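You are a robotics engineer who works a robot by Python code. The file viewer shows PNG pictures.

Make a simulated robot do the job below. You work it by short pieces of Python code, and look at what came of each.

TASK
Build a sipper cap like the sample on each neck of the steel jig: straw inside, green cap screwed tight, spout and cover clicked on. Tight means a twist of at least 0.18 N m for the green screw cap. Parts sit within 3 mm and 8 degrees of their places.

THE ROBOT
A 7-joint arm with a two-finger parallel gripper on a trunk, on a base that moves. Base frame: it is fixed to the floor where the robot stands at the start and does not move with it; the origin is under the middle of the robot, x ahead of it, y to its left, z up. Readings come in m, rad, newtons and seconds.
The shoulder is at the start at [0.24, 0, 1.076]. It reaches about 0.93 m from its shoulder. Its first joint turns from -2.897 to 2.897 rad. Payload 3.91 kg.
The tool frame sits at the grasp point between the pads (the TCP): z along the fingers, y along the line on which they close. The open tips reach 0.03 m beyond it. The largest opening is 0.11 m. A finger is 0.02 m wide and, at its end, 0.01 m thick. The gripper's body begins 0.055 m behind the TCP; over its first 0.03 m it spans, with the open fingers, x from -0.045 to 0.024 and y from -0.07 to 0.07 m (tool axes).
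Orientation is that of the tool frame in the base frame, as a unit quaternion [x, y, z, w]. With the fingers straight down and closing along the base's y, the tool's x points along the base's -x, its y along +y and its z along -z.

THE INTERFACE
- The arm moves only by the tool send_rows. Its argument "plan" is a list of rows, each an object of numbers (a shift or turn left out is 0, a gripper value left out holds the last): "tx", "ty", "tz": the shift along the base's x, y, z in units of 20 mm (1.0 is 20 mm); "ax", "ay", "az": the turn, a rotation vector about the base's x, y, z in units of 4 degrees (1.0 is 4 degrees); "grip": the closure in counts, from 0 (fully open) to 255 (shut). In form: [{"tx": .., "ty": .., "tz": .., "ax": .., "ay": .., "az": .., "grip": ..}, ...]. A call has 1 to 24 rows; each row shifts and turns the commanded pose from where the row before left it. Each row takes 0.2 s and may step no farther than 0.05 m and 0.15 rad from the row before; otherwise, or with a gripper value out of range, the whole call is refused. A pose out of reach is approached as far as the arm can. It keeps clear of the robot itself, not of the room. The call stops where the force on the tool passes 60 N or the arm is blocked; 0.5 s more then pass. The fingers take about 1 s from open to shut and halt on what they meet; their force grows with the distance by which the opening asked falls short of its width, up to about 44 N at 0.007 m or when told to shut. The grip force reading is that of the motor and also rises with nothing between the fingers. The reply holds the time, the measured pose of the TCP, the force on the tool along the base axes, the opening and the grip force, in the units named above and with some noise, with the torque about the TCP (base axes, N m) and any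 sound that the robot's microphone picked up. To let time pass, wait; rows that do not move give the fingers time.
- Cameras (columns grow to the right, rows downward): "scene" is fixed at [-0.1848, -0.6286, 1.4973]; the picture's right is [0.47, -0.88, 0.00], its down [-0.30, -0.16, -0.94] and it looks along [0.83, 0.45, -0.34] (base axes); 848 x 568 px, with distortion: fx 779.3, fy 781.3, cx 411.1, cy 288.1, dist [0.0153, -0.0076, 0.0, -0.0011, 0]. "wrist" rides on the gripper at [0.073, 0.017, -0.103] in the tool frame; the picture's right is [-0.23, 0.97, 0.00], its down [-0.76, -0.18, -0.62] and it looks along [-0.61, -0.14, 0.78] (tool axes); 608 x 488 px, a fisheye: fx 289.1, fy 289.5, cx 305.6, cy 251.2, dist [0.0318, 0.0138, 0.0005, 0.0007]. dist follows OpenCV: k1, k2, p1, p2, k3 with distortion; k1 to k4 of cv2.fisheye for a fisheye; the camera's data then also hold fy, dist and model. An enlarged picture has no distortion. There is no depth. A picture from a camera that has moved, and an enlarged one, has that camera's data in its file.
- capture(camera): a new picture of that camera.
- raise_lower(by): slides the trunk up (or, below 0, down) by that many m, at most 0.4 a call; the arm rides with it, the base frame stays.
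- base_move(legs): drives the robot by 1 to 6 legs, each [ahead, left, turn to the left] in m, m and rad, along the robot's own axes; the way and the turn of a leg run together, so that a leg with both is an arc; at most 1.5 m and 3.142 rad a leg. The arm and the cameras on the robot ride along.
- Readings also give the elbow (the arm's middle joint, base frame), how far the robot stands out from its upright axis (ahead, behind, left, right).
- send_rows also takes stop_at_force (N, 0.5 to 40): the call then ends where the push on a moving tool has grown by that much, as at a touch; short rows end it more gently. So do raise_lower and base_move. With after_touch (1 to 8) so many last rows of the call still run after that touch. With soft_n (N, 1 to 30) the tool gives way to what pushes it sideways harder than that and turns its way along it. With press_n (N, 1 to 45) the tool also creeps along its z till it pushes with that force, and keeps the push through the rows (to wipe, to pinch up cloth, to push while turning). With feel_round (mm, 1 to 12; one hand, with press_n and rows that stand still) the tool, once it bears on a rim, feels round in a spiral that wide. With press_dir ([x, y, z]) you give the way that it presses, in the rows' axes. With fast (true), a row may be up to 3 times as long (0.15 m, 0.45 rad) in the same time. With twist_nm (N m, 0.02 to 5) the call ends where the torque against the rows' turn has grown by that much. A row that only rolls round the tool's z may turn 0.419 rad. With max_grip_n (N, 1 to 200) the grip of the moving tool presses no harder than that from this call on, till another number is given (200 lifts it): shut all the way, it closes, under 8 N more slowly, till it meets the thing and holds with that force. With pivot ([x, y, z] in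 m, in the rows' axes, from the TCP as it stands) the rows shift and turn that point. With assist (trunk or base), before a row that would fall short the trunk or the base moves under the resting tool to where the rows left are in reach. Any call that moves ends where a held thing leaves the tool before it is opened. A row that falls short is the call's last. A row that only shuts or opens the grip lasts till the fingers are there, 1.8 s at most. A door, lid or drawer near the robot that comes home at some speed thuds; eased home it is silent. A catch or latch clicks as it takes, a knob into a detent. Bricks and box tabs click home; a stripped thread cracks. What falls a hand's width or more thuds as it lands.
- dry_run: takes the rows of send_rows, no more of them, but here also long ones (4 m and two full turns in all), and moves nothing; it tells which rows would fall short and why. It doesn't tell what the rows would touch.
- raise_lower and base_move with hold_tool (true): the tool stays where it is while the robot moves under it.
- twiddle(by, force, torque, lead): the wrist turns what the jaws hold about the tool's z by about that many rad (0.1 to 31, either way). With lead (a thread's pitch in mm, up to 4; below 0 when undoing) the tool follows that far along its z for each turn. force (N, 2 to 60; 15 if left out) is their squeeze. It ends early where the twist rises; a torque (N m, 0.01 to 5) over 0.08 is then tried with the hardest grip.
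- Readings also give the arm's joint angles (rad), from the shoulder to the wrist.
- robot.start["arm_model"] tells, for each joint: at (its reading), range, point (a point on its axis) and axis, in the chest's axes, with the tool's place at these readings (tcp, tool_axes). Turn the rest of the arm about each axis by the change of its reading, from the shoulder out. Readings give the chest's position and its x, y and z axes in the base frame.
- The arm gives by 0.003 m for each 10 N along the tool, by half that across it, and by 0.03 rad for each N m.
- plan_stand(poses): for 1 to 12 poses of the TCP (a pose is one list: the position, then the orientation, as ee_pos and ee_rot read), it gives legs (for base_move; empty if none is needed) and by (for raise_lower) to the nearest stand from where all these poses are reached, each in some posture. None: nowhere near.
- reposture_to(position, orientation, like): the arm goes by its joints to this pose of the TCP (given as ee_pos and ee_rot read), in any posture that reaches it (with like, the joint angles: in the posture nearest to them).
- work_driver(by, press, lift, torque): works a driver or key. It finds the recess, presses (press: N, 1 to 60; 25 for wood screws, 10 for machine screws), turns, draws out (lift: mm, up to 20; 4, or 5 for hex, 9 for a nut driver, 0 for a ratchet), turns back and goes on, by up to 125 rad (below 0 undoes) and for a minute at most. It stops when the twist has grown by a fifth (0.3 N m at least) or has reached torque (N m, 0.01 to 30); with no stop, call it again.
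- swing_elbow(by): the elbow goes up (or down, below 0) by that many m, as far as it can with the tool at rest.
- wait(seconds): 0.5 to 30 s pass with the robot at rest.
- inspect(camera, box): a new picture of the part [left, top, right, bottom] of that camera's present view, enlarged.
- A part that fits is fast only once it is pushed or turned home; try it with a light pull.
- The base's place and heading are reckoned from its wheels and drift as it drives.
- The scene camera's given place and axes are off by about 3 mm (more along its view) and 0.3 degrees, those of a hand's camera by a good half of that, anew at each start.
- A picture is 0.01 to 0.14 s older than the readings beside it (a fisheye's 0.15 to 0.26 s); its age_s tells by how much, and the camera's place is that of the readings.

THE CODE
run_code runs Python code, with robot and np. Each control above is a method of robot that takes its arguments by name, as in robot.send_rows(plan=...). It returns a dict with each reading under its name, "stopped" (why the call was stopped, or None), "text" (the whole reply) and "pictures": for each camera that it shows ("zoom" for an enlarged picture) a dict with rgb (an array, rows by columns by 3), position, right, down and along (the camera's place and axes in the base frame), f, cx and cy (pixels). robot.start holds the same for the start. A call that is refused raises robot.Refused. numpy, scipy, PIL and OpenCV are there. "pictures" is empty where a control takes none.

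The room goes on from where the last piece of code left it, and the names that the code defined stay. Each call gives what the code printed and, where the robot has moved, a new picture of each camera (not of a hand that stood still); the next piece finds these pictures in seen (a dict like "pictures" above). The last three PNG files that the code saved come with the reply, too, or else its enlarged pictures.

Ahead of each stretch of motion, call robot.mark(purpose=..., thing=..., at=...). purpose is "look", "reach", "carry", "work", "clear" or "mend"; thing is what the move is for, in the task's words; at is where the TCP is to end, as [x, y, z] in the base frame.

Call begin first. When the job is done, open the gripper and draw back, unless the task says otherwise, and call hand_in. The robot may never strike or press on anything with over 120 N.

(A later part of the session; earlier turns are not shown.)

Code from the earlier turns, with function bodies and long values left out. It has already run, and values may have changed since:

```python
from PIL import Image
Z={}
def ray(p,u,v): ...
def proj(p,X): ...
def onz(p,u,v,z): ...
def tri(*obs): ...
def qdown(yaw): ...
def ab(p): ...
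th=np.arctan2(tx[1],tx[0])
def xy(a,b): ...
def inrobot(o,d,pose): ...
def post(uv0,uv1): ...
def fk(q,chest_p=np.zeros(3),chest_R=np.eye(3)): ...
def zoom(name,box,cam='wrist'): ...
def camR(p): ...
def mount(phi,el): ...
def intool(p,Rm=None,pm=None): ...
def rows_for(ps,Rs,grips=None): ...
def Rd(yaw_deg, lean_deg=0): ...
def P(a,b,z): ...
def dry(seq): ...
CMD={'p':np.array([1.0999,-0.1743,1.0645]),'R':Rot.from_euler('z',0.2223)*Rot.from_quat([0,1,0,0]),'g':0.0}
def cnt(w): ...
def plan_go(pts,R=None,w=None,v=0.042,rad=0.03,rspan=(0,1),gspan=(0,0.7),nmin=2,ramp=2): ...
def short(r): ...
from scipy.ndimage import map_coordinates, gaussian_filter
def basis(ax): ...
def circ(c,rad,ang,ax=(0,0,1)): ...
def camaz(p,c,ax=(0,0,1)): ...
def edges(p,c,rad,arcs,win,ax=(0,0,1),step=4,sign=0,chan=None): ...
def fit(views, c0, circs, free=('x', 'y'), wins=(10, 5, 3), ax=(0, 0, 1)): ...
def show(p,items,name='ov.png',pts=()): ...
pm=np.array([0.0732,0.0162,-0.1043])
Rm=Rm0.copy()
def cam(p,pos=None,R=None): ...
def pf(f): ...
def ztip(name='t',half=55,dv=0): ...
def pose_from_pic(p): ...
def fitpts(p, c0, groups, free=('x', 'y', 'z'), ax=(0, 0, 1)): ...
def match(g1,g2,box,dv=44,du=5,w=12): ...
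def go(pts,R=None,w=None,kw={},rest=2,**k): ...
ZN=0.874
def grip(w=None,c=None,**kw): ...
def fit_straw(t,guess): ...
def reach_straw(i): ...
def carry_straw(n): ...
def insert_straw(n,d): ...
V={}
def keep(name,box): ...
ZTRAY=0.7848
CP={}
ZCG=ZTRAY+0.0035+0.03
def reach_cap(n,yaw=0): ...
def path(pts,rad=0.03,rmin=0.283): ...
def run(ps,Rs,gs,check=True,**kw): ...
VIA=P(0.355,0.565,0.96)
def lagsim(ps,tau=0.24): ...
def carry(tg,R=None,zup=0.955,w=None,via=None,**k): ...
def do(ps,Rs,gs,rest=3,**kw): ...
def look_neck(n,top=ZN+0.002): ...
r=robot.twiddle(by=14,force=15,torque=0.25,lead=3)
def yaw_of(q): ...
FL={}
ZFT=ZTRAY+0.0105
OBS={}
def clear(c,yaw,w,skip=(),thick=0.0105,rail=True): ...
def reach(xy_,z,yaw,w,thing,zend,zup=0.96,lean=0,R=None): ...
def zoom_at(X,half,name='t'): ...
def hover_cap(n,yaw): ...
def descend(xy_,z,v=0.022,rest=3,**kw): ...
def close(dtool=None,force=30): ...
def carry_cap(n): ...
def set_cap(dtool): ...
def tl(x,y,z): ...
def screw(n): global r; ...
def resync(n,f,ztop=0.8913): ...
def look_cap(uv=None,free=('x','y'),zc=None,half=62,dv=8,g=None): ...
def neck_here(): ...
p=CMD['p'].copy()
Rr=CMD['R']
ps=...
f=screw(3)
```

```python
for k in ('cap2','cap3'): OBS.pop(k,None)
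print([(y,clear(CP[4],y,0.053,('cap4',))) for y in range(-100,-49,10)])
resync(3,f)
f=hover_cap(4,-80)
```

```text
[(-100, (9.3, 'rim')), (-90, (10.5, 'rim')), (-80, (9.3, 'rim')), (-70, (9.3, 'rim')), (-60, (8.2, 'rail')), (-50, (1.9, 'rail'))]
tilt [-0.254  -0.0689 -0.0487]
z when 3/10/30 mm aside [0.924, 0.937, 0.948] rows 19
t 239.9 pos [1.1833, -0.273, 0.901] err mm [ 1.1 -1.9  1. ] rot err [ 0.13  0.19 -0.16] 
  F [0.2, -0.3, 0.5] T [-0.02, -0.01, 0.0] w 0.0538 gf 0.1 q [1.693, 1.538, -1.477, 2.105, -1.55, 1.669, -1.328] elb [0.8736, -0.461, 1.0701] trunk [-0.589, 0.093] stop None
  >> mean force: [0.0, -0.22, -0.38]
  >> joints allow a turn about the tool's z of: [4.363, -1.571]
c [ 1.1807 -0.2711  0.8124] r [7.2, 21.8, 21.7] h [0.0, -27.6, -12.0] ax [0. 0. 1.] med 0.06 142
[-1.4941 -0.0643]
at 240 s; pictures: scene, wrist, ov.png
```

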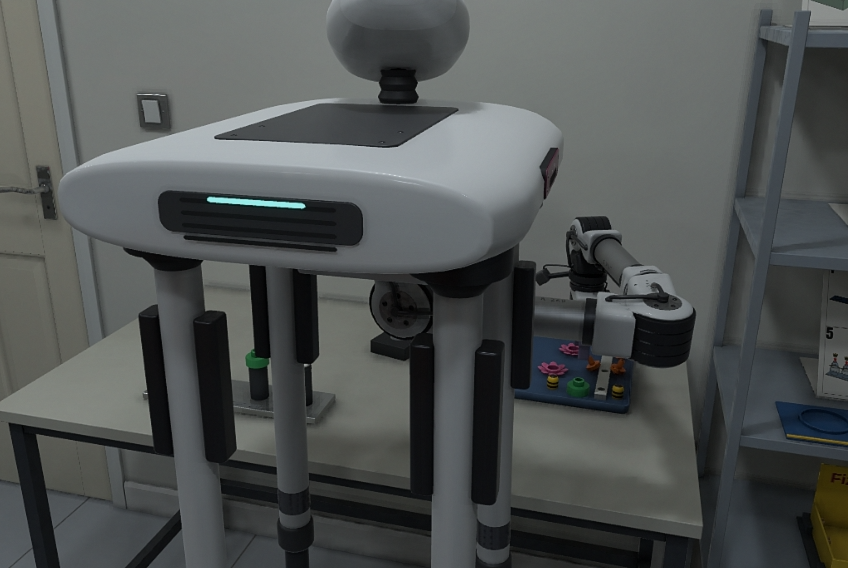

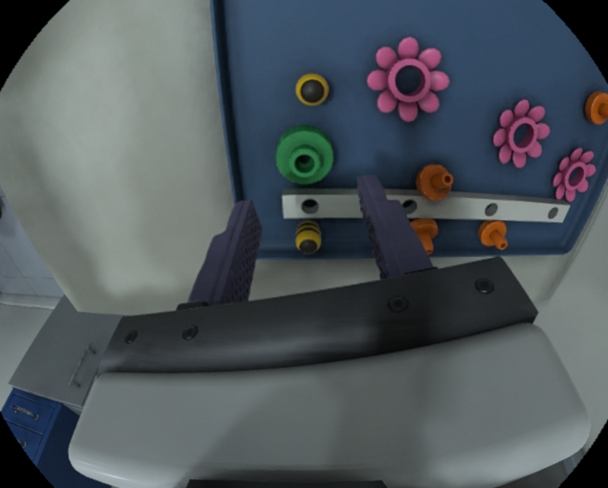

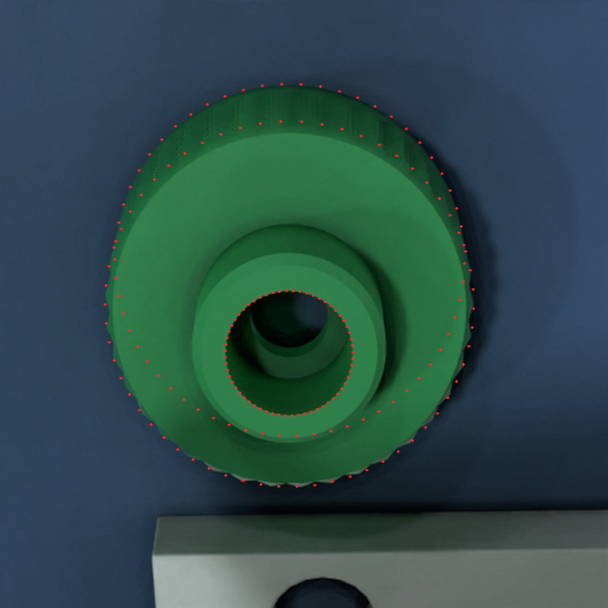

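```python
keep('c4_fl1',[362,32,456,126]); keep('c4_sp',[395,155,525,265]); keep('c4_fl',[485,90,608,210]); keep('c4_bee',[285,65,335,260]); V['fullc4']=cam(seen['wrist'])
descend(f['c'][:2],ZCG)
g=look_cap()
if np.hypot(*g['c'][:2])<0.002:
    close(g['c']*0.6)
    if 0.039<r['gripper_width']<0.045: g,fb,ff=carry_cap(4)
```

```text
t 241.8 pos [1.1809, -0.273, 0.8179] err mm [ 0.2 -1.9 -0.4] rot err [ 0.13  0.19 -0.16] 
  F [-0.6, -0.1, -1.1] T [-0.02, 0.04, -0.01] w 0.0538 gf 0.1 q [1.705, 1.449, -1.655, 2.101, -1.716, 1.56, -1.34] elb [0.8704, -0.455, 1.0307] trunk [-0.593, 0.089] stop None
  >> mean force: [0.02, 0.31, 0.04]
  >> joints allow a turn about the tool's z of: [4.363, -1.571]
c [-0.0002  0.0003  0.0059] r [7.2, 21.8, 21.7] h [0.0, 27.6, 12.0] ax [0. 0. 1.] med 0.025 127
t 243.0 pos [1.1809, -0.273, 0.8179] err mm [ 0.2 -1.9 -0.4] rot err [ 0.06  0.1  -0.16] 
  F [0.7, -0.4, -0.3] T [0.0, 0.04, -0.04] w 0.0422 gf 29.0 q [1.705, 1.449, -1.655, 2.101, -1.716, 1.56, -1.34] elb [0.8704, -0.455, 1.0307] trunk [-0.593, 0.089] stop None
  >> mean force: [0.09, 0.19, 0.19]
  >> joints allow a turn about the tool's z of: [4.363, -1.571]
c [-0.0001 -0.0001  0.0059] r [7.2, 21.8, 21.7] h [0.0, 27.6, 12.0] ax [0. 0. 1.] med 0.024 127
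z when 3/10/30 mm aside [0.901, 0.92, 0.938]
t 247.7 pos [0.8746, 0.1692, 0.941] err mm [-2.6 -0.5 -1. ] rot err [-0.14  0.22 -0.35] 
  F [0.9, 0.4, 0.1] T [0.04, 0.01, 0.0] w 0.0422 gf 28.4 q [0.216, 1.831, -1.4, 2.51, -1.279, 1.461, -0.836] elb [1.1466, -0.0672, 1.1751] trunk [-0.593, 0.089] stop None
  >> mean force: [0.03, 0.33, -0.36]
  >> joints allow a turn about the tool's z of: [3.84, -2.269]
c [-0.0001 -0.      0.0059] r [7.2, 21.8, 21.7] h [0.0, 27.6, 12.0] ax [0. 0. 1.] med 0.025 126
c [-0.0037 -0.0016  0.066 ] r [17.4] h [82.0] ax [0. 0. 1.] med 0.038 39
c [-0.0032 -0.0008  0.066 ] r [17.2] h [2.0] ax [0. 0. 1.] med 0.023 23
at 248 s; pictures: scene, wrist, ov.png
```

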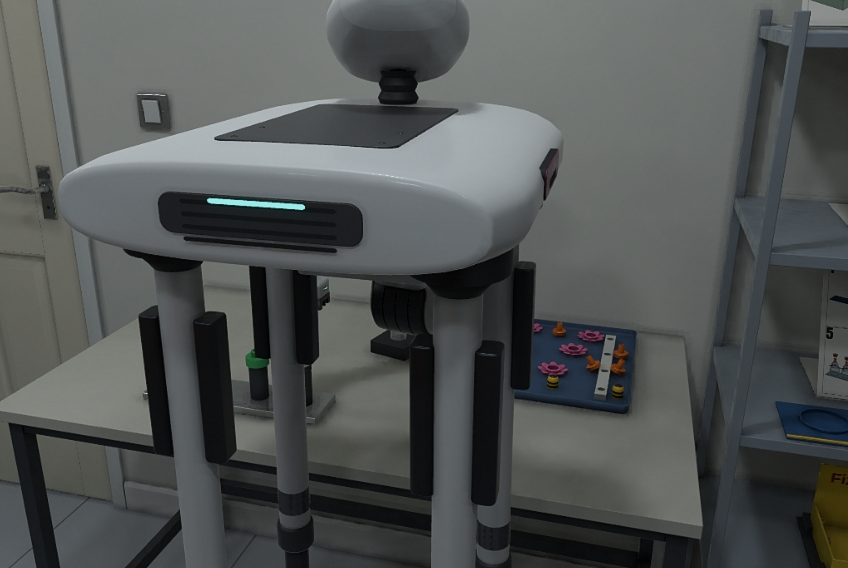

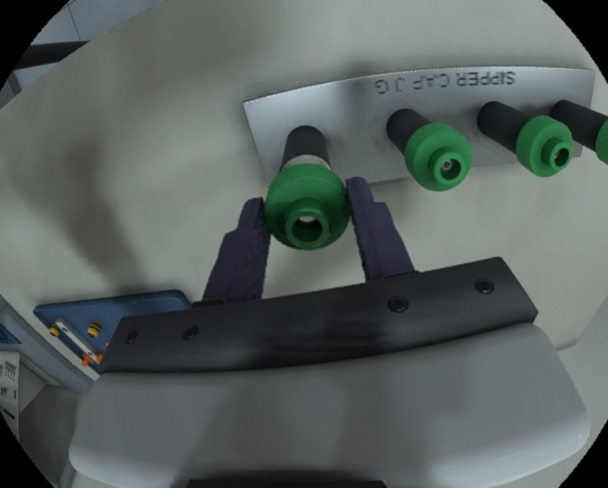

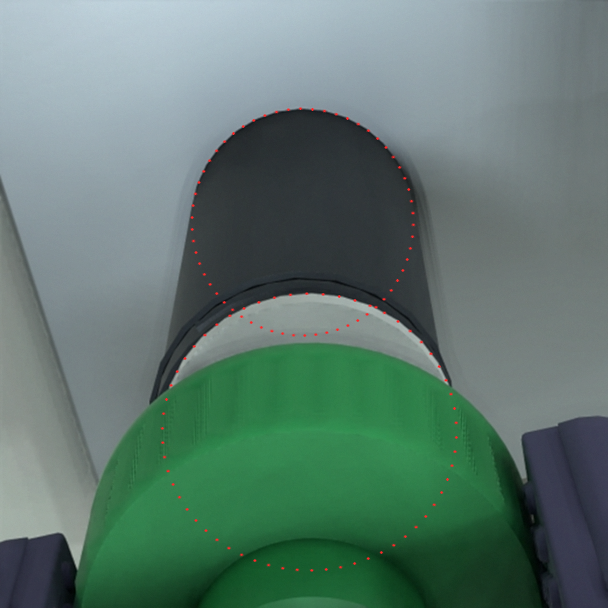

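```python
q=CMD['p']+CMD['R'].apply([-0.0030,-0.0013,0])
descend(q[:2],0.9135,v=0.012,rest=2)
fb=neck_here(); print(Z['t']['right'],Z['t']['along'])
```

```text
t 249.0 pos [0.88, 0.1682, 0.9135] err mm [-0.4 -0.9  0. ] rot err [-0.14  0.22 -0.23] 
  F [-0.1, 0.0, 0.2] T [0.02, 0.0, 0.03] w 0.0422 gf 29.3 q [0.216, 1.803, -1.492, 2.524, -1.37, 1.426, -0.833] elb [1.1505, -0.0644, 1.1636] trunk [-0.593, 0.089] stop None
  >> mean force: [-0.55, 0.48, -0.08]
  >> joints allow a turn about the tool's z of: [3.84, -2.094]
c [ 0.0007 -0.0002  0.0375] r [17.4] h [82.0] ax [0. 0. 1.] med 0.049 38
[[230.     183.     442.       0.983    0.1299]
 [270.     175.     436.      -0.093    0.1135]
 [310.     167.     444.      -0.123    0.0982]
 [345.     161.     450.      -0.1466   0.0862]]
[ 0.0104  0.9999 -0.0017] [ 0.6226 -0.0077 -0.7824]
at 249 s; pictures: scene, wrist, ov.png
```

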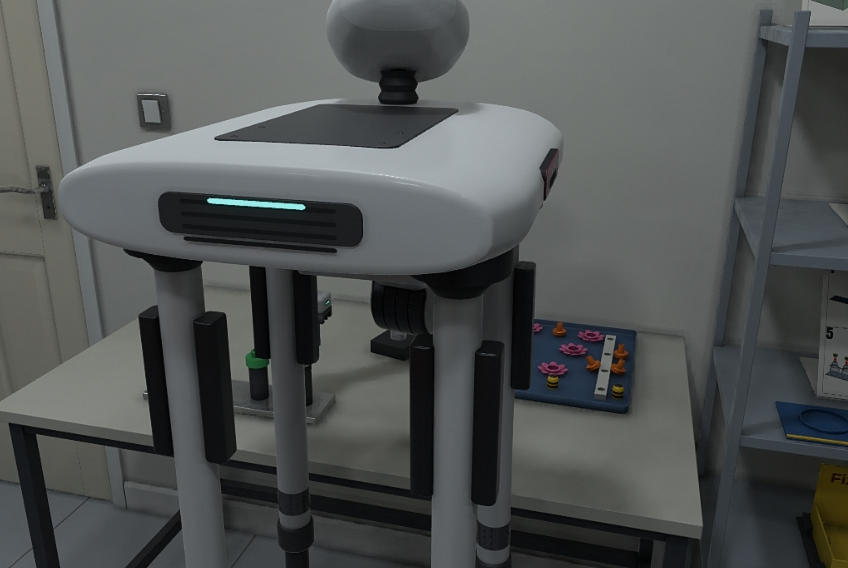

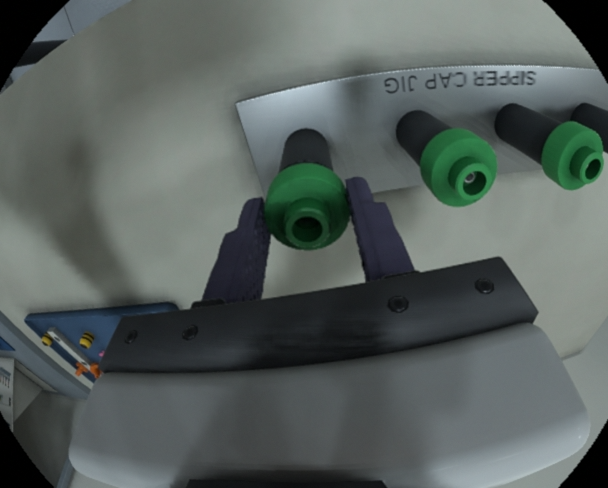

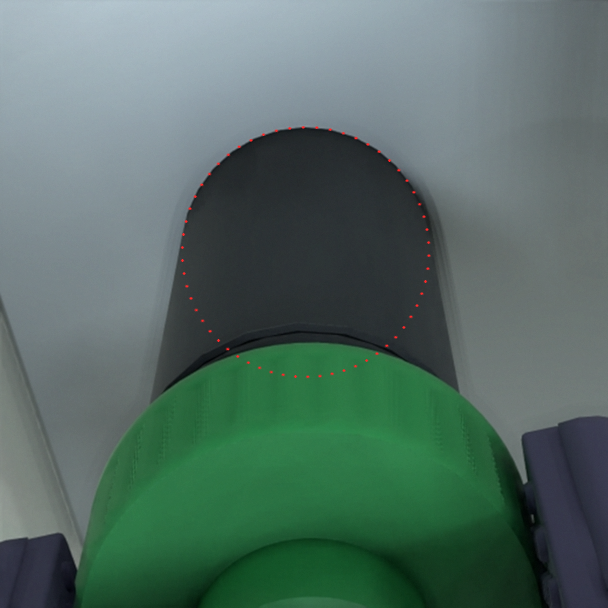

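```python
p=CMD['p'].copy(); Rr=CMD['R']
ps=[p,tl(1.2,0,0.913),tl(1.2,0,0.9115),tl(1.2,0,0.910),tl(1.2,-0.1,0.9087),tl(1.2,-0.4,0.9075)]+[tl(1.2,-0.4,z) for z in np.arange(0.906,0.8965,-0.0015)]
run(ps,[Rr]*len(ps),None,check=False,stop_at_force=3.5)
print(CMD['p']); fb=neck_here(); g=look_cap(zc=0.0059)
```

```text
t 251.6 pos [0.8785, 0.1676, 0.9009] err mm [-0.8 -0.8 -0. ] rot err [-0.14  0.22 -0.23] 
  F [0.3, -0.3, 0.4] T [-0.02, 0.05, -0.04] w 0.0423 gf 28.6 q [0.208, 1.784, -1.527, 2.531, -1.41, 1.422, -0.82] elb [1.1556, -0.0628, 1.1552] trunk [-0.592, 0.09] stop stopped in row 10: the force on the tool changed by as much as was asked; the commanded pose now lies on the row's line, as far along as the tool got
  >> joints allow a turn about the tool's z of: [3.84, -2.094]
  >> stopped in row 10: the force on the tool changed by as much as was asked; the commanded pose now lies on the row's line, as far along as the tool got
[0.8793 0.1684 0.9009]
c [0.     0.0002 0.0249] r [17.4] h [82.0] ax [0. 0. 1.] med 0.023 36
[[230.     194.     432.       1.0587   0.1298]
 [270.     181.     442.       0.749    0.1129]
 [310.     174.     447.       0.5401   0.0978]
 [345.     167.     453.       0.4225   0.0859]]
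c [-0.0003 -0.0001  0.0059] r [7.2, 21.8, 21.7] h [0.0, 27.6, 12.0] ax [0. 0. 1.] med 0.026 127
at 252 s; pictures: scene, wrist, ov.png
```

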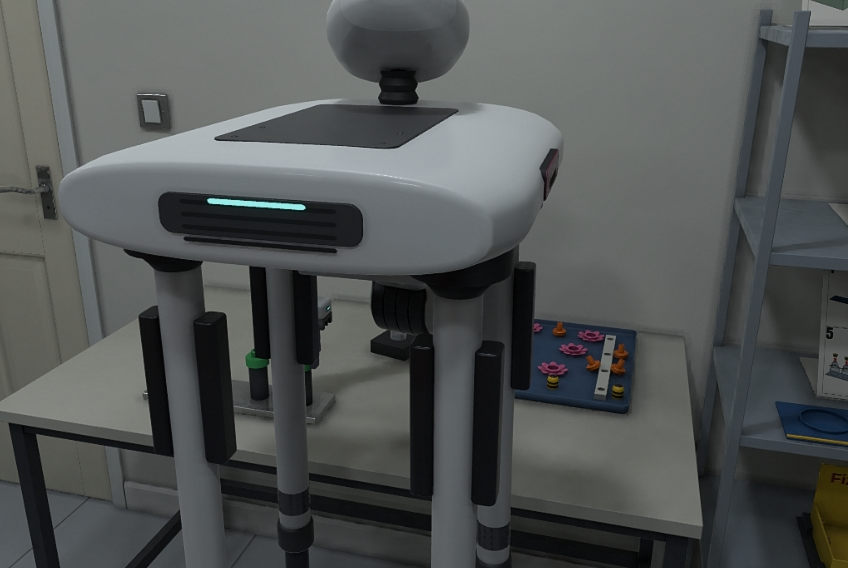

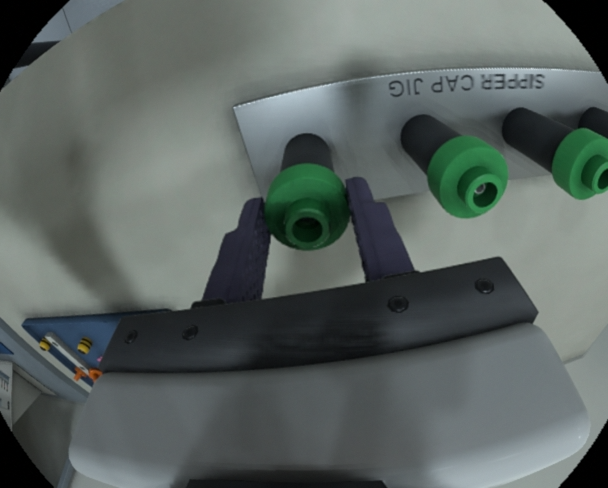

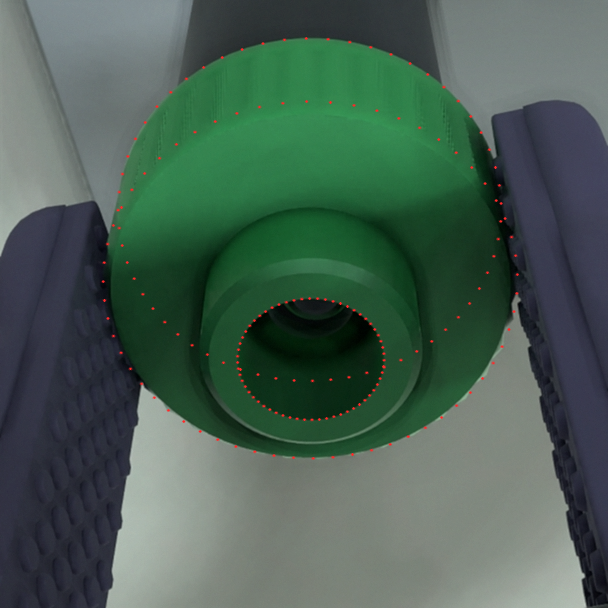

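```python
f=screw(4); resync(4,f)
k=V['c4_fl1']; Image.fromarray(np.clip(k['rgb']*1.3,0,255).astype(np.uint8)).save('fl_top.png')
s=zoom('s',[525,350,580,390],'scene'); Image.fromarray(np.clip(s['rgb']*1.4,0,255).astype(np.uint8)).save('fl_side.png')
```

```text
{'stopped': 'the twist at the wrist rose to the torque asked for', 't': 289.4, 'ee_pos': [0.8786, 0.1668, 0.8969], 'ee_rot': [0.33, 0.944, 0.001, -0.001], 'mean force': [-0.09, 0.21, 0.04], 'gripper_width': 0.0649, 'joint angles': [0.209, 1.901, -1.58, 2.534, -1.386, 1.292, 0.049], 'fingers rolled': 8.116, 'strokes': 5}
: [[0.975, 0.2223, 0.0], [-0.2223, 0.975, 0.0], [0.0, 0.0, 1.0]]
fingers rolled: 8.116
strokes: 5
stopped: the twist at the wrist rose to the torque asked for
yaw -51.28613493721218 tilt [ 0.146   0.0704 -0.0001] [0.8793 0.1684 0.897 ]
c [-0.0006 -0.      0.0066] r [7.2, 21.8, 21.7] h [0.0, 27.6, 12.0] ax [0. 0. 1.] med 0.001 127
cap top 0.8904489240225731
tilt [0.1328 0.1157 0.1085]
at 289 s; pictures: scene, wrist, ov.png, fl_top.png, fl_side.png
```

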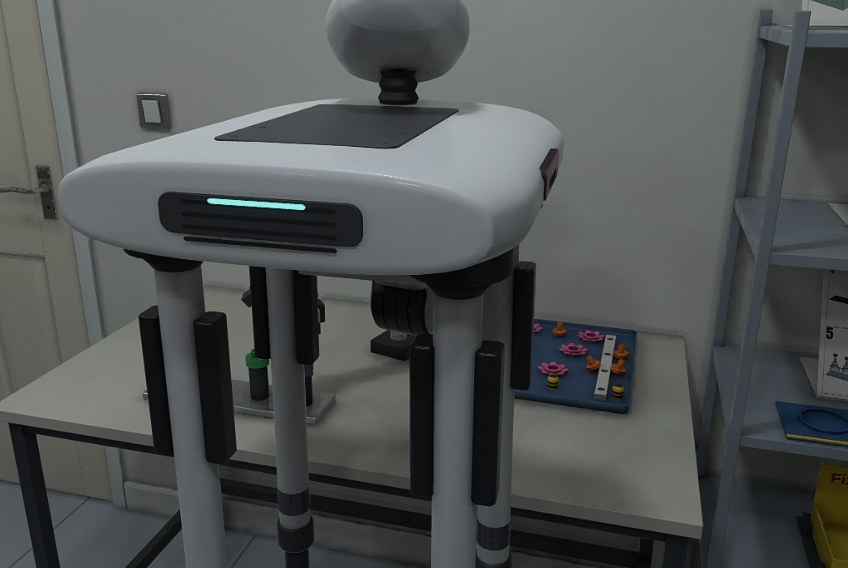

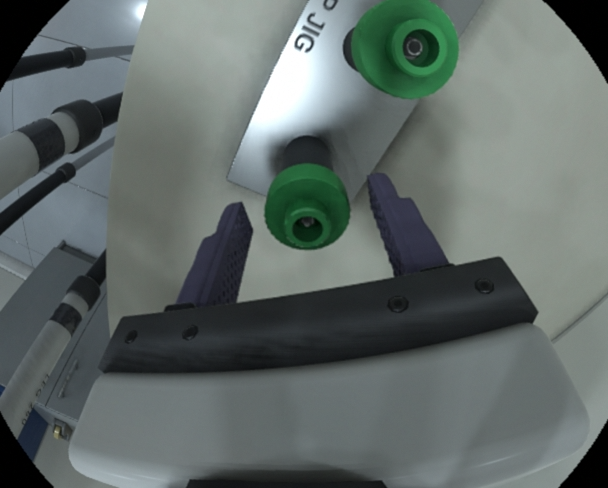

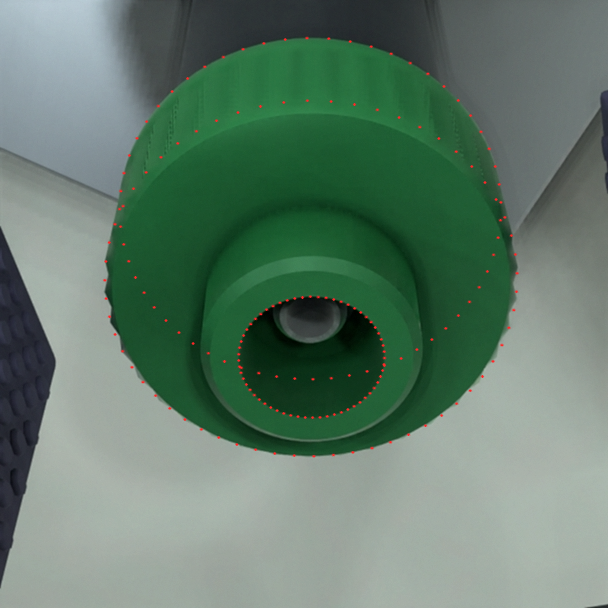

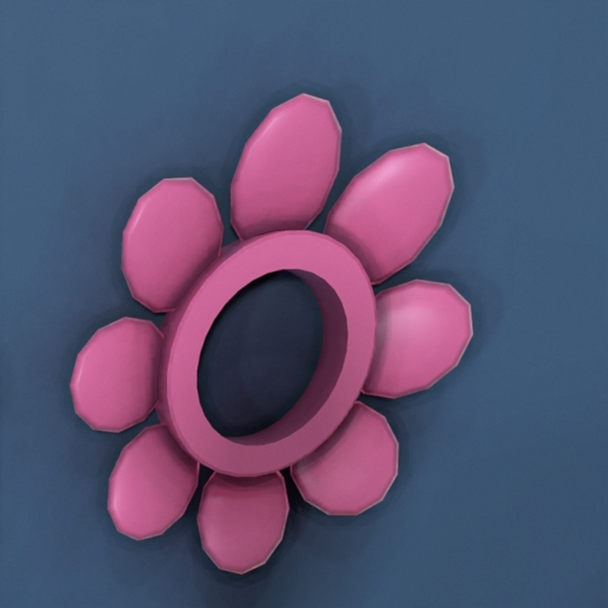

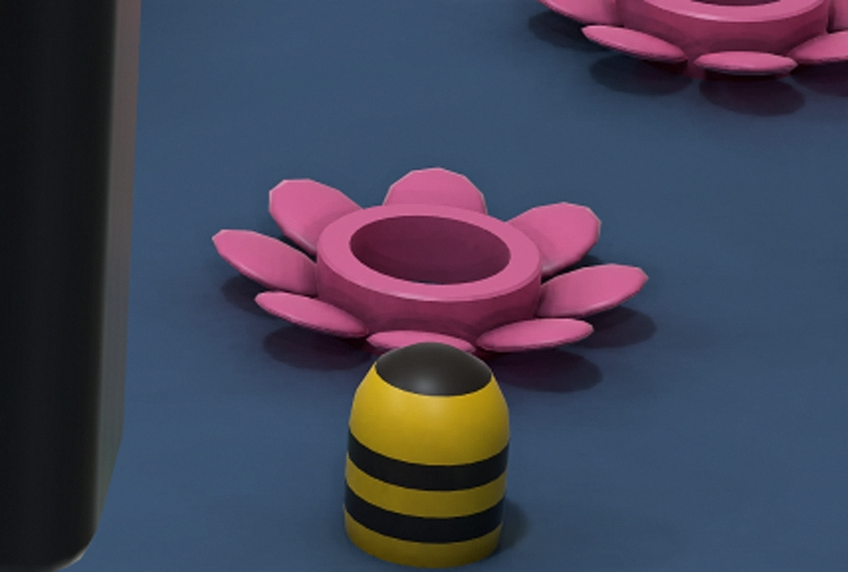

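```python
def pinkmask(p):
    im=p['rgb'].astype(float); return ((im[...,0]-im[...,1])>22)&(im[...,2]>im[...,1]+5)
def petals(p,c,z=None):
    # radial extent of pink against azimuth, taken at the tips' height
    z=c[2]-0.001 if z is None else z
    m=pinkmask(p).astype(float); A=np.radians(np.arange(0,360,1.0)); rr=np.arange(0.017,0.036,0.0001); ext=[]
    for a in A:
        q=proj(p,np.stack([c[0]+rr*np.cos(a),c[1]+rr*np.sin(a),0*rr+z],1))
        v=map_coordinates(m,[q[:,1],q[:,0]],order=1); ext.append(rr[np.where(v>0.5)[0].max()] if (v>0.5).any() else 0.017)
    ext=np.array(ext); e=np.clip(ext,0.027,None)
    ph=np.degrees(np.angle((e*np.exp(8j*A)).sum())/8)
    tips=[ext[(int(round(ph+45*k))+np.arange(-3,4))%360].max() for k in range(8)]
    return ph,np.array(tips)*1000
FLM=[[0.0115,0,[(0,360)]],[0.0158,0,[(0,360)]]]
PH={}
for n,names in {1:['c4_fl1','c3_fl1','c2_fl'],2:['c4_fl','c2_fl','m_fl2'],3:['m_sp1','c4_fl','k_back'],4:['m_fl4']}.items():
    for nm in names:
        p=V[nm]; f=fit(p,np.r_[FL[n],ZFT],FLM[:1],free=('x','y'),wins=(20,10,5,3)); f=fit(p,f['c'],FLM,free=('x','y','r0','r1'),wins=(4,3)); print(n,nm,end=' '); pf(f)
        ph,tips=petals(p,f['c']); print('   phase',round(ph,1),'table',round((ph-np.degrees(th))%45,1),np.round(tips,1)); PH.setdefault(n,[]).append((ph,f['c']))
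f=fit([V['c4_fl1'],V['c3_fl1'],V['c2_fl']],PH[1][0][1],[[0.0115,0,[(0,360)]]],free=('x','y','z','r0'),wins=(8,5));pf(f)
```

```text
1 c4_fl1 c [ 1.2432 -0.1994  0.7953] r [11.38, 15.85] h [0.0, 0.0] ax [0. 0. 1.] med 0.078 180
   phase 15.7 table 3.0 [30.7 30.8 30.8 30.9 30.8 30.8 30.9 30.8]
1 c3_fl1 c [ 1.244  -0.1986  0.7953] r [11.42, 15.89] h [0.0, 0.0] ax [0. 0. 1.] med 0.116 178
   phase 15.6 table 2.9 [30.9 30.9 31.  31.  30.9 30.8 30.8 30.9]
1 c2_fl c [ 1.2424 -0.2001  0.7953] r [11.44, 15.94] h [0.0, 0.0] ax [0. 0. 1.] med 0.14 180
   phase 15.5 table 2.7 [31.  31.  31.2 31.2 31.1 31.1 31.  30.7]
2 c4_fl c [ 1.3564 -0.2083  0.7953] r [11.34, 15.82] h [0.0, 0.0] ax [0. 0. 1.] med 0.184 180
   phase -18.8 table 13.5 [30.7 30.8 30.8 30.9 31.3 31.1 30.9 30.8]
2 c2_fl c [ 1.3557 -0.2094  0.7953] r [11.36, 15.84] h [0.0, 0.0] ax [0. 0. 1.] med 0.204 180
   phase -19.1 table 13.1 [30.8 30.8 30.8 31.  31.3 31.1 31.  30.8]
2 m_fl2 c [ 1.3589 -0.2059  0.7953] r [11.29, 15.78] h [0.0, 0.0] ax [0. 0. 1.] med 0.202 179
   phase -19.0 table 13.2 [30.5 30.7 30.8 30.9 30.9 30.5 30.6 30.6]
3 m_sp1 c [ 1.4491 -0.2197  0.7953] r [11.3, 15.78] h [0.0, 0.0] ax [0. 0. 1.] med 0.226 180
   phase -15.2 table 17.1 [30.5 30.5 30.9 31.3 31.  30.7 30.7 30.7]
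3 c4_fl c [ 1.4473 -0.2219  0.7953] r [11.34, 15.82] h [0.0, 0.0] ax [0. 0. 1.] med 0.221 180
   phase -14.9 table 17.4 [30.8 30.7 30.6 31.2 31.8 31.3 30.9 30.9]
3 k_back c [ 1.4492 -0.2222  0.7953] r [11.4, 15.93] h [0.0, 0.0] ax [0. 0. 1.] med 0.227 180
   phase -15.1 table 17.1 [31.1 30.9 31.2 32.1 32.1 31.2 31.  31.1]
4 m_fl4 c [ 1.432  -0.08    0.7953] r [11.35, 15.79] h [0.0, 0.0] ax [0. 0. 1.] med 0.136 178
   phase 21.7 table 8.9 [30.3 30.7 30.8 30.9 30.7 30.7 30.5 30.3]
c [ 1.2439 -0.1995  0.7938] r [11.47] h [0.0] ax [0. 0. 1.] med 0.115 241
at 289 s; pictures: none, as the robot has not moved
```

```python
OBS.pop('cap4',None)
FL={1:np.array([1.2436,-0.1992]),2:np.array([1.3575,-0.2075]),3:np.array([1.4488,-0.221]),4:np.array([1.4318,-0.0798])}
for n in FL: OBS['fl%d'%n]=(FL[n],0.031)
FPH={1:2.9,2:13.3,3:17.2,4:8.9}
for n in FL: print(n,[(round(FPH[n]+22.5-45*k,1),clear(FL[n],FPH[n]+22.5-45*k,0.068,('fl%d'%n,))) for k in range(0,4)])
ZFG=ZTRAY+0.0028+0.03
def hover_fl(n,yaw,z=0.89):
    reach(FL[n],z,yaw,0.068,'flower',ZFG)
    t=zoom_at(np.r_[FL[n],ZFT],58)
    f=fit(t,np.r_[FL[n],ZFT],[[0.0158,0,[(100,260)]],[0.0114,0,[(100,260)]]],wins=(14,8,4)); f=fit(t,f['c'],[[0.0158,0,[(100,260)]],[0.0114,0,[(0,360)]]],wins=(4,3)); pf(f); show(t,[f]); print((f['c'][:2]-FL[n])*1000, petals(t,f['c'])[0]-np.degrees(th))
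    return f
f=hover_fl(1,-19.6)
```

```text
1 [(25.4, (22.9, 'sp3')), (-19.6, (30.8, 'sp3')), (-64.6, (7.4, 'bee1')), (-109.6, (10.6, 'bee1'))]
2 [(35.8, (21.0, 'fl3')), (-9.2, (17.4, 'rail')), (-54.2, (26.6, 'sp1')), (-99.2, (15.7, 'fl3'))]
3 [(39.7, (6.9, 'rail')), (-5.3, (-9.7, 'rail')), (-50.3, (-4.7, 'rail')), (-95.3, (8.2, 'rim'))]
4 [(31.4, (7.1, 'rim')), (-13.6, (12.9, 'sp1')), (-58.6, (-4.4, 'rim')), (-103.6, (-6.8, 'rim'))]
z when 3/10/30 mm aside [0.925, 0.937, 0.948] rows 17
t 293.5 pos [1.2424, -0.1984, 0.8877] err mm [-1.2  0.8 -2.3] rot err [-0.22  0.13 -0.03] 
  F [1.2, -0.2, -0.2] T [-0.02, 0.02, -0.05] w 0.0681 gf 0.0 q [1.428, 1.524, -1.492, 1.991, -1.581, 1.665, -2.239] elb [0.9638, -0.4258, 1.0608] trunk [-0.592, 0.09] stop None
  >> mean force: [0.08, -0.1, -0.03]
  >> joints allow a turn about the tool's z of: [5.236, -0.698]
c [ 1.2422 -0.1994  0.7953] r [15.8, 11.4] h [0.0, 0.0] ax [0. 0. 1.] med 0.111 90
[-1.4094 -0.2484] 2.691423727277959
at 294 s; pictures: scene, wrist, ov.png
```

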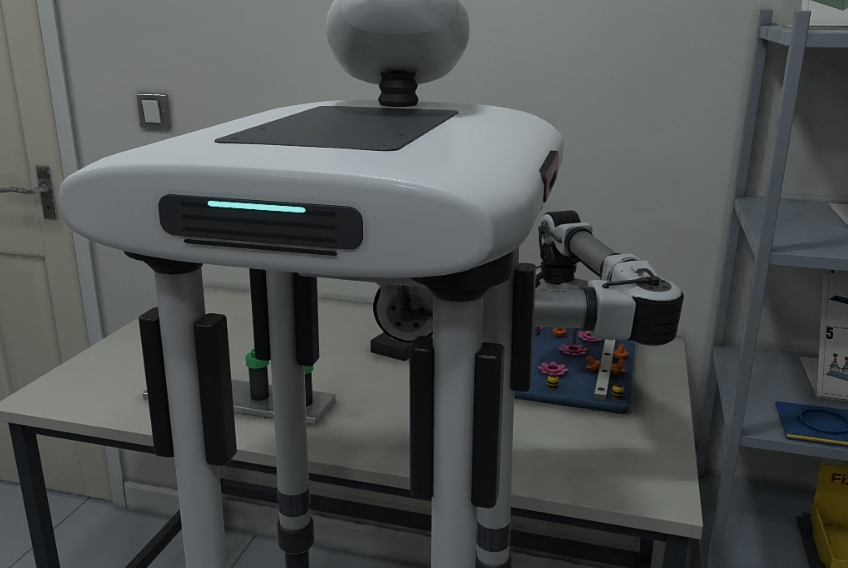

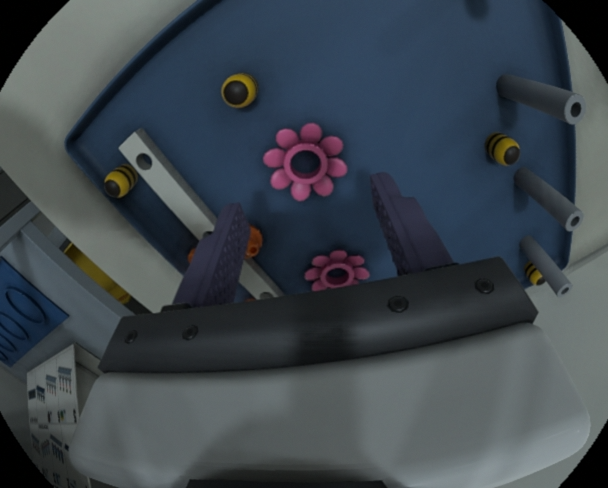

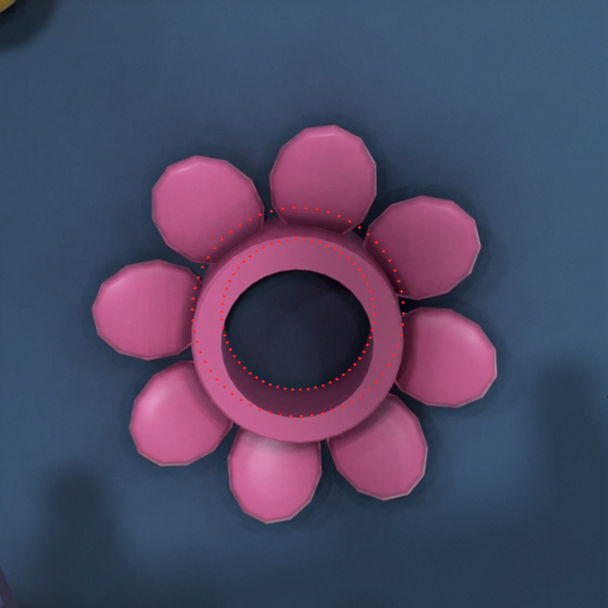

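```python
t=cam(Z['t']); print(proj(t,[np.r_[FL[1],ZFT]]))
def fit_flower(p,g,free=('x','y'),ax=(0,0,1),spread=0.005):
    # top face of the hub: inner rim all round, outer rim on the far half; several starts
    up=np.array(ax,float); best=None
    M=[[0.01145,0,[(0,360)],dict(sign=1,chan=(1,0,0))],[0.0159,0,[(0,360)],dict(sign=-1,chan=(1,0,0))]]
    img=gaussian_filter(p['rgb'][...,0].astype(float),1.0); A=np.radians(np.arange(0,360,6)); sc=[]
    for dx in np.arange(-spread,spread+1e-6,0.0005):
        for dy in np.arange(-spread,spread+1e-6,0.0005):
            c=np.array(g)+[dx,dy,0]; s=0
            for rad,sg in ((0.0107,-1),(0.0122,1),(0.0152,0.7),(0.0166,-0.7)):
                q=proj(p,circ(c,rad,A)); s+=sg*map_coordinates(img,[q[:,1],q[:,0]],order=1,mode='nearest').mean()
            sc.append((s,tuple(c)))
    c=np.array(max(sc)[1])
    return fit(p,c,M,free=free,wins=(6,4,3))
f=fit_flower(t,np.r_[FL[1],ZFT],free=('x','y','r0','r1'),spread=0.007); pf(f); show(t,[f]); print((f['c'][:2]-FL[1])*1000,petals(t,f['c']))
for n,names in {1:['c4_fl1','c3_fl1','c2_fl'],2:['c4_fl','c2_fl','m_fl2'],3:['m_sp1','c4_fl'],4:['m_fl4']}.items():
    for nm in names:
        ff=fit_flower(V[nm],np.r_[FL[n],ZFT],free=('x','y','r0','r1')); print(n,nm,end=' '); pf(ff)
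show(V['c4_fl1'],[fit_flower(V['c4_fl1'],np.r_[FL[1],ZFT])],'ov2.png');
```

```text
[[302.1809 324.7337]]
c [ 1.2462 -0.201   0.7953] r [11.51, 16.02] h [0.0, 0.0] ax [0. 0. 1.] med 0.106 178
[ 2.648  -1.8071] (np.float64(15.47435429458472), array([31.1, 31.2, 31.2, 31.2, 31.2, 31.2, 31.2, 31.1]))
1 c4_fl1 c [ 1.2432 -0.1994  0.7953] r [11.38, 15.85] h [0.0, 0.0] ax [0. 0. 1.] med 0.079 179
1 c3_fl1 c [ 1.244  -0.1985  0.7953] r [11.42, 15.88] h [0.0, 0.0] ax [0. 0. 1.] med 0.117 177
1 c2_fl c [ 1.2424 -0.2001  0.7953] r [11.44, 15.95] h [0.0, 0.0] ax [0. 0. 1.] med 0.142 180
2 c4_fl c [ 1.3564 -0.2083  0.7953] r [11.33, 15.83] h [0.0, 0.0] ax [0. 0. 1.] med 0.198 180
2 c2_fl c [ 1.3557 -0.2094  0.7953] r [11.36, 15.84] h [0.0, 0.0] ax [0. 0. 1.] med 0.213 180
2 m_fl2 c [ 1.3589 -0.2059  0.7953] r [11.29, 15.77] h [0.0, 0.0] ax [0. 0. 1.] med 0.203 179
3 m_sp1 c [ 1.4491 -0.2198  0.7953] r [11.3, 15.75] h [0.0, 0.0] ax [0. 0. 1.] med 0.224 180
3 c4_fl c [ 1.4473 -0.2219  0.7953] r [11.33, 15.83] h [0.0, 0.0] ax [0. 0. 1.] med 0.238 180
4 m_fl4 c [ 1.432  -0.08    0.7953] r [11.35, 15.78] h [0.0, 0.0] ax [0. 0. 1.] med 0.139 177
at 294 s; pictures: ov.png, ov2.png
```

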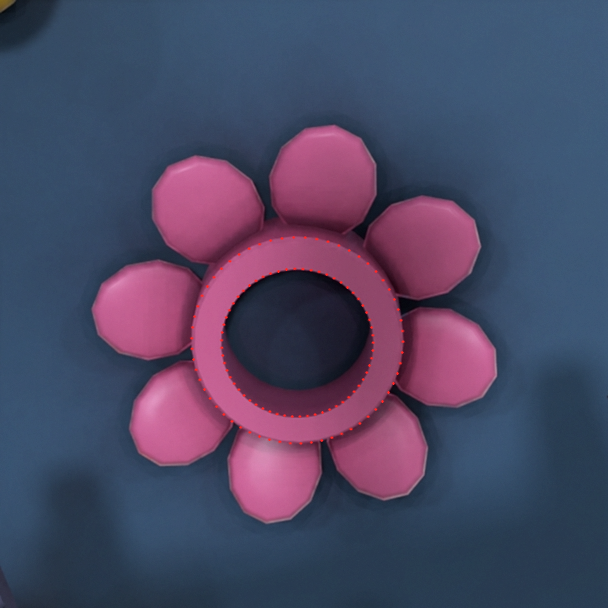

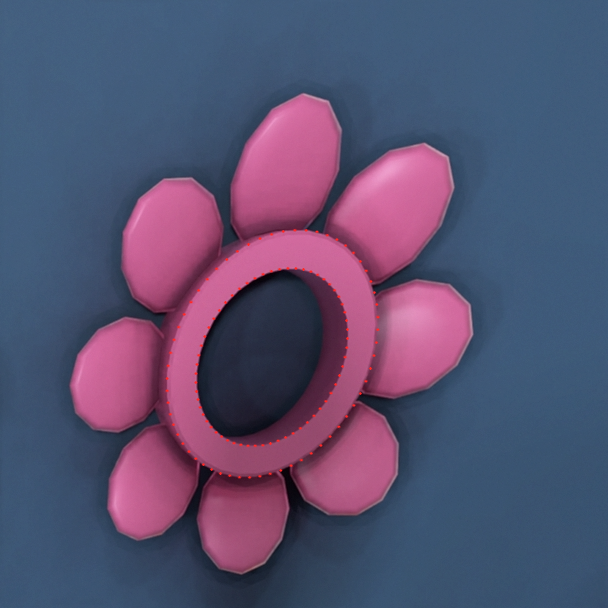

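```python
def look_fl(zc=None,free=('x','y','z'),spread=0.004):
    t=ztip(half=85,dv=-8); tt=intool(Z['t'],Rm,pm)
    zc=CMD['p'][2]-ZFT if zc is None else zc
    f=fit_flower(tt,[0,0,zc],spread=spread)
    f=fit(tt,f['c'],[[0.0114,0,[(0,360)],dict(sign=1,chan=(1,0,0))]],free=free,wins=(4,3)); pf(f); show(tt,[f]); return f
descend([1.2453,-0.2006],ZFG+0.001)
g=look_fl()
```

```text
t 295.4 pos [1.2432, -0.203, 0.819] err mm [-2.1 -2.4  0.4] rot err [-0.22  0.13 -0.03] 
  F [-0.4, -1.2, -0.5] T [-0.01, -0.02, -0.03] w 0.0681 gf 0.1 q [1.438, 1.435, -1.616, 1.974, -1.714, 1.587, -2.262] elb [0.9605, -0.4259, 1.0249] trunk [-0.592, 0.09] stop None
  >> mean force: [-0.28, -0.03, -0.58]
  >> joints allow a turn about the tool's z of: [5.411, -0.698]
c [0.0001 0.0019 0.0237] r [11.4] h [0.0] ax [0. 0. 1.] med 0.009 90
at 295 s; pictures: scene, wrist, ov.png
```

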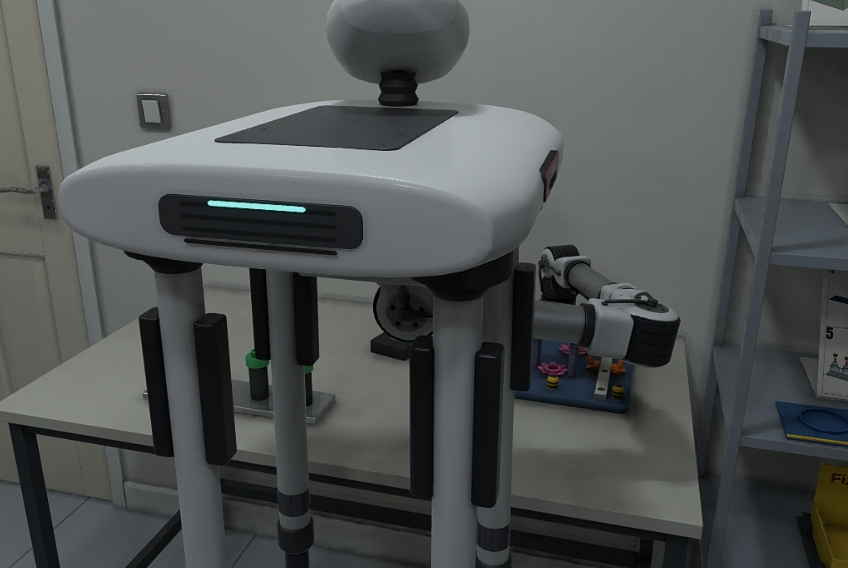

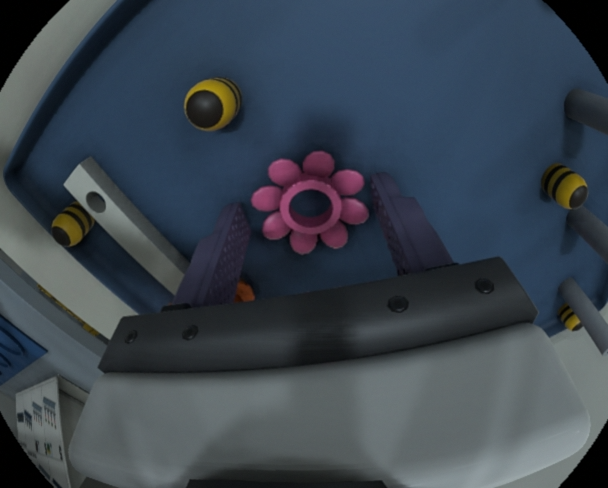

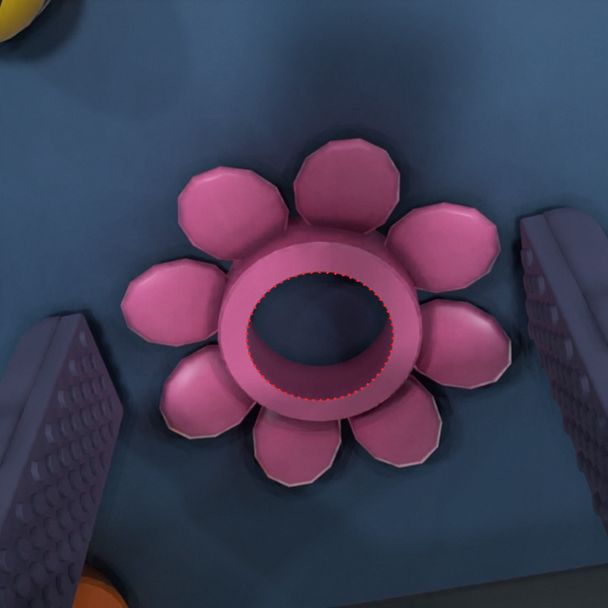

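```python
def close(dtool=None,force=30,dz=0):
    p=CMD['p']
    if dtool is None or np.hypot(np.hypot(*dtool[:2]),dz)<0.0004: return run([p,p],[CMD['R']]*2,[None,255],check=False,max_grip_n=force)
    q=p+CMD['R'].apply([dtool[0],dtool[1],0])+[0,0,dz]
    return run([p,q,q,q],[CMD['R']]*4,[None,None,None,255],check=False,max_grip_n=force)
close(g['c'],force=12,dz=-0.001)
g=look_fl()
```

```text
t 297.2 pos [1.2438, -0.2009, 0.8169] err mm [-1.6 -2.2 -0.7] rot err [-0.22  0.13 -0.03] 
  F [0.1, -1.0, -0.1] T [-0.03, -0.01, 0.02] w 0.0562 gf 10.8 q [1.435, 1.433, -1.62, 1.972, -1.717, 1.585, -2.258] elb [0.9611, -0.4267, 1.0253] trunk [-0.592, 0.09] stop None
  >> mean force: [0.06, -0.02, -0.1]
  >> joints allow a turn about the tool's z of: [5.411, -0.698]
c [0.0003 0.     0.0221] r [11.4] h [0.0] ax [0. 0. 1.] med 0.004 90
at 297 s; pictures: scene, wrist, ov.png
```

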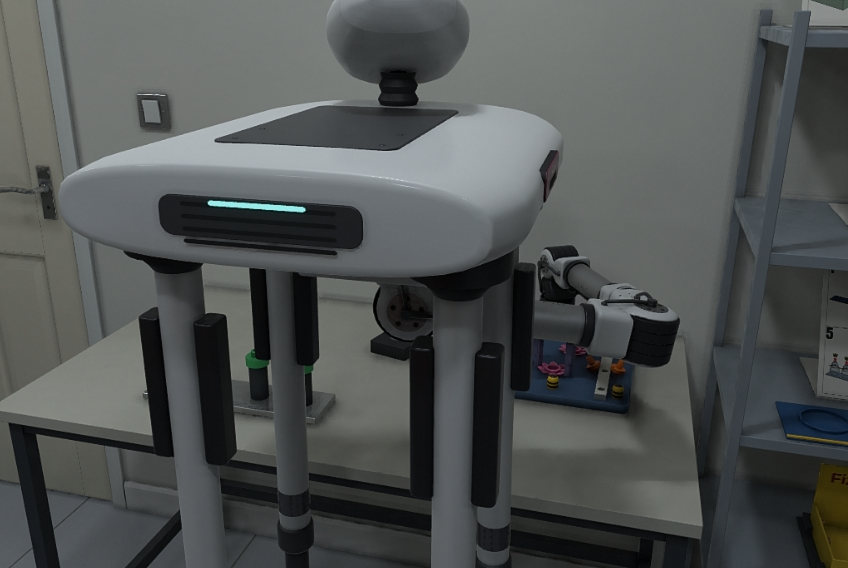

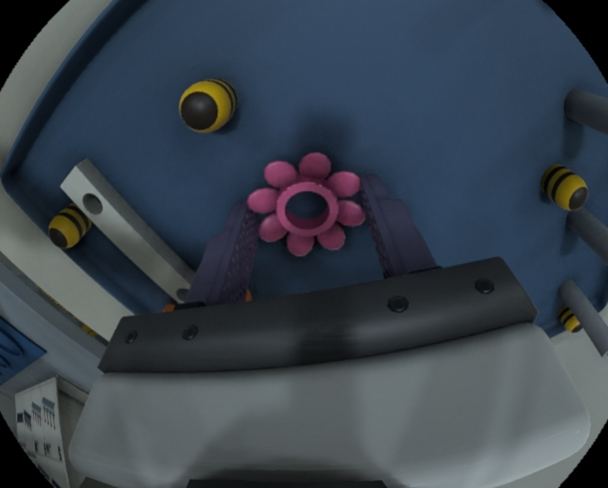

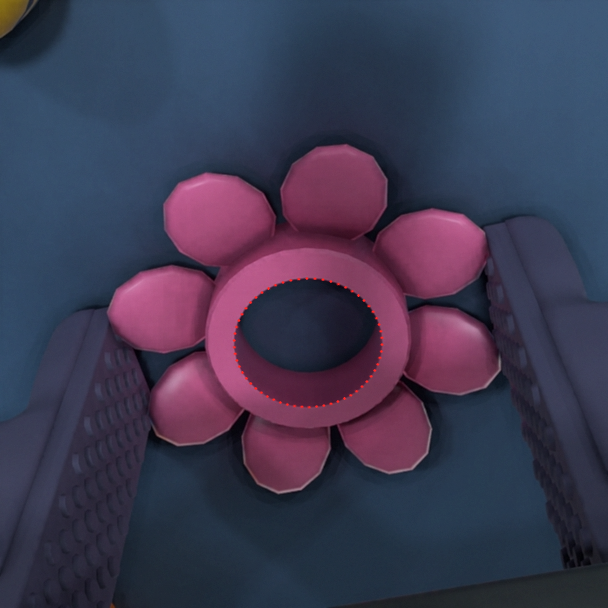

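```python
ZCT=0.8913
NM={1:np.array([0.8243,0.4335]),2:np.array([0.8420,0.3452]),3:np.array([0.8606,0.2570]),4:np.array([0.8788,0.1688])}
def carry2(tg,R,zup=0.955,w=None):
    p=CMD['p']; zup=max(zup,tg[2]+0.012)
    ps,Rs,gs=plan_go([[p[0],p[1],zup],np.r_[VIA[:2],zup],np.r_[tg[:2],zup],tg],R,w,rad=[0.04,0.12,0.03],v=0.044,ramp=3,rspan=(0.12,0.85))
    return ps,Rs,gs
def carry_fl(n,g):
    tg=np.r_[NM[n]-Rd(0).apply(g['c'])[:2],ZCT+0.005+g['c'][2]+0.0105]
    robot.mark(purpose='carry',thing='flower',at=[float(tg[0]),float(tg[1]),float(tg[2]-0.016)])
    do(*carry2(tg,Rd(0)))
    return look_fl_cap(g)
def look_fl_cap(g):
    t=cam(zoom('t',[241,120,371,250])); tt=intool(Z['t'],Rm,pm)
    g2=fit(tt,g['c'],[[0.0114,0,[(0,360)],dict(sign=0)]],free=('x','y'),wins=(6,3)); pf(g2)
    zc=CMD['p'][2]-ZCT
    fb=fit(tt,[0,0,zc],[[0.0174,0.0973,[(-70,70)]]],free=('x','y'),wins=(25,12,5,3)); pf(fb)
    fc=fit(tt,fb['c'],[[0.0218,0.0276,[(-35,35)],dict(sign=-1,chan=(-1,1,0))]],free=('x','y'),wins=(12,5,3)); pf(fc)
    fh=fit(tt,fb['c'],[[0.0072,0,[(95,265)],dict(sign=1,chan=(0,1,0))]],free=('x','y'),wins=(10,5,3)); pf(fh)
    show(tt,[g2,fb,fc,fh]); return g2,fb,fc,fh
g2,fb,fc,fh=carry_fl(1,g)
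```

```text
t 303.1 pos [0.8233, 0.4323, 0.9289] err mm [-1.3 -1.2  0. ] rot err [ 0.   -0.    0.22] 
  F [-0.6, -0.4, -0.4] T [0.02, -0.01, 0.01] w 0.0562 gf 10.7 q [-0.475, 1.787, -1.625, 1.656, -1.361, 1.501, -1.026] elb [1.0538, 0.1486, 1.1544] trunk [-0.592, 0.09] stop None
  >> mean force: [0.11, 0.01, -0.37]
  >> joints allow a turn about the tool's z of: [4.189, -1.92]
c [0.0002 0.     0.0221] r [11.4] h [0.0] ax [0. 0. 1.] med 0.002 90
c [-0.0003 -0.0006  0.0376] r [17.4] h [97.3] ax [0. 0. 1.] med 0.052 35
c [-0.0005 -0.0005  0.0376] r [21.8] h [27.6] ax [0. 0. 1.] med 0.002 18
c [-0.0005 -0.0004  0.0376] r [7.2] h [0.0] ax [0. 0. 1.] med 0.021 32
at 303 s; pictures: scene, wrist, ov.png
```

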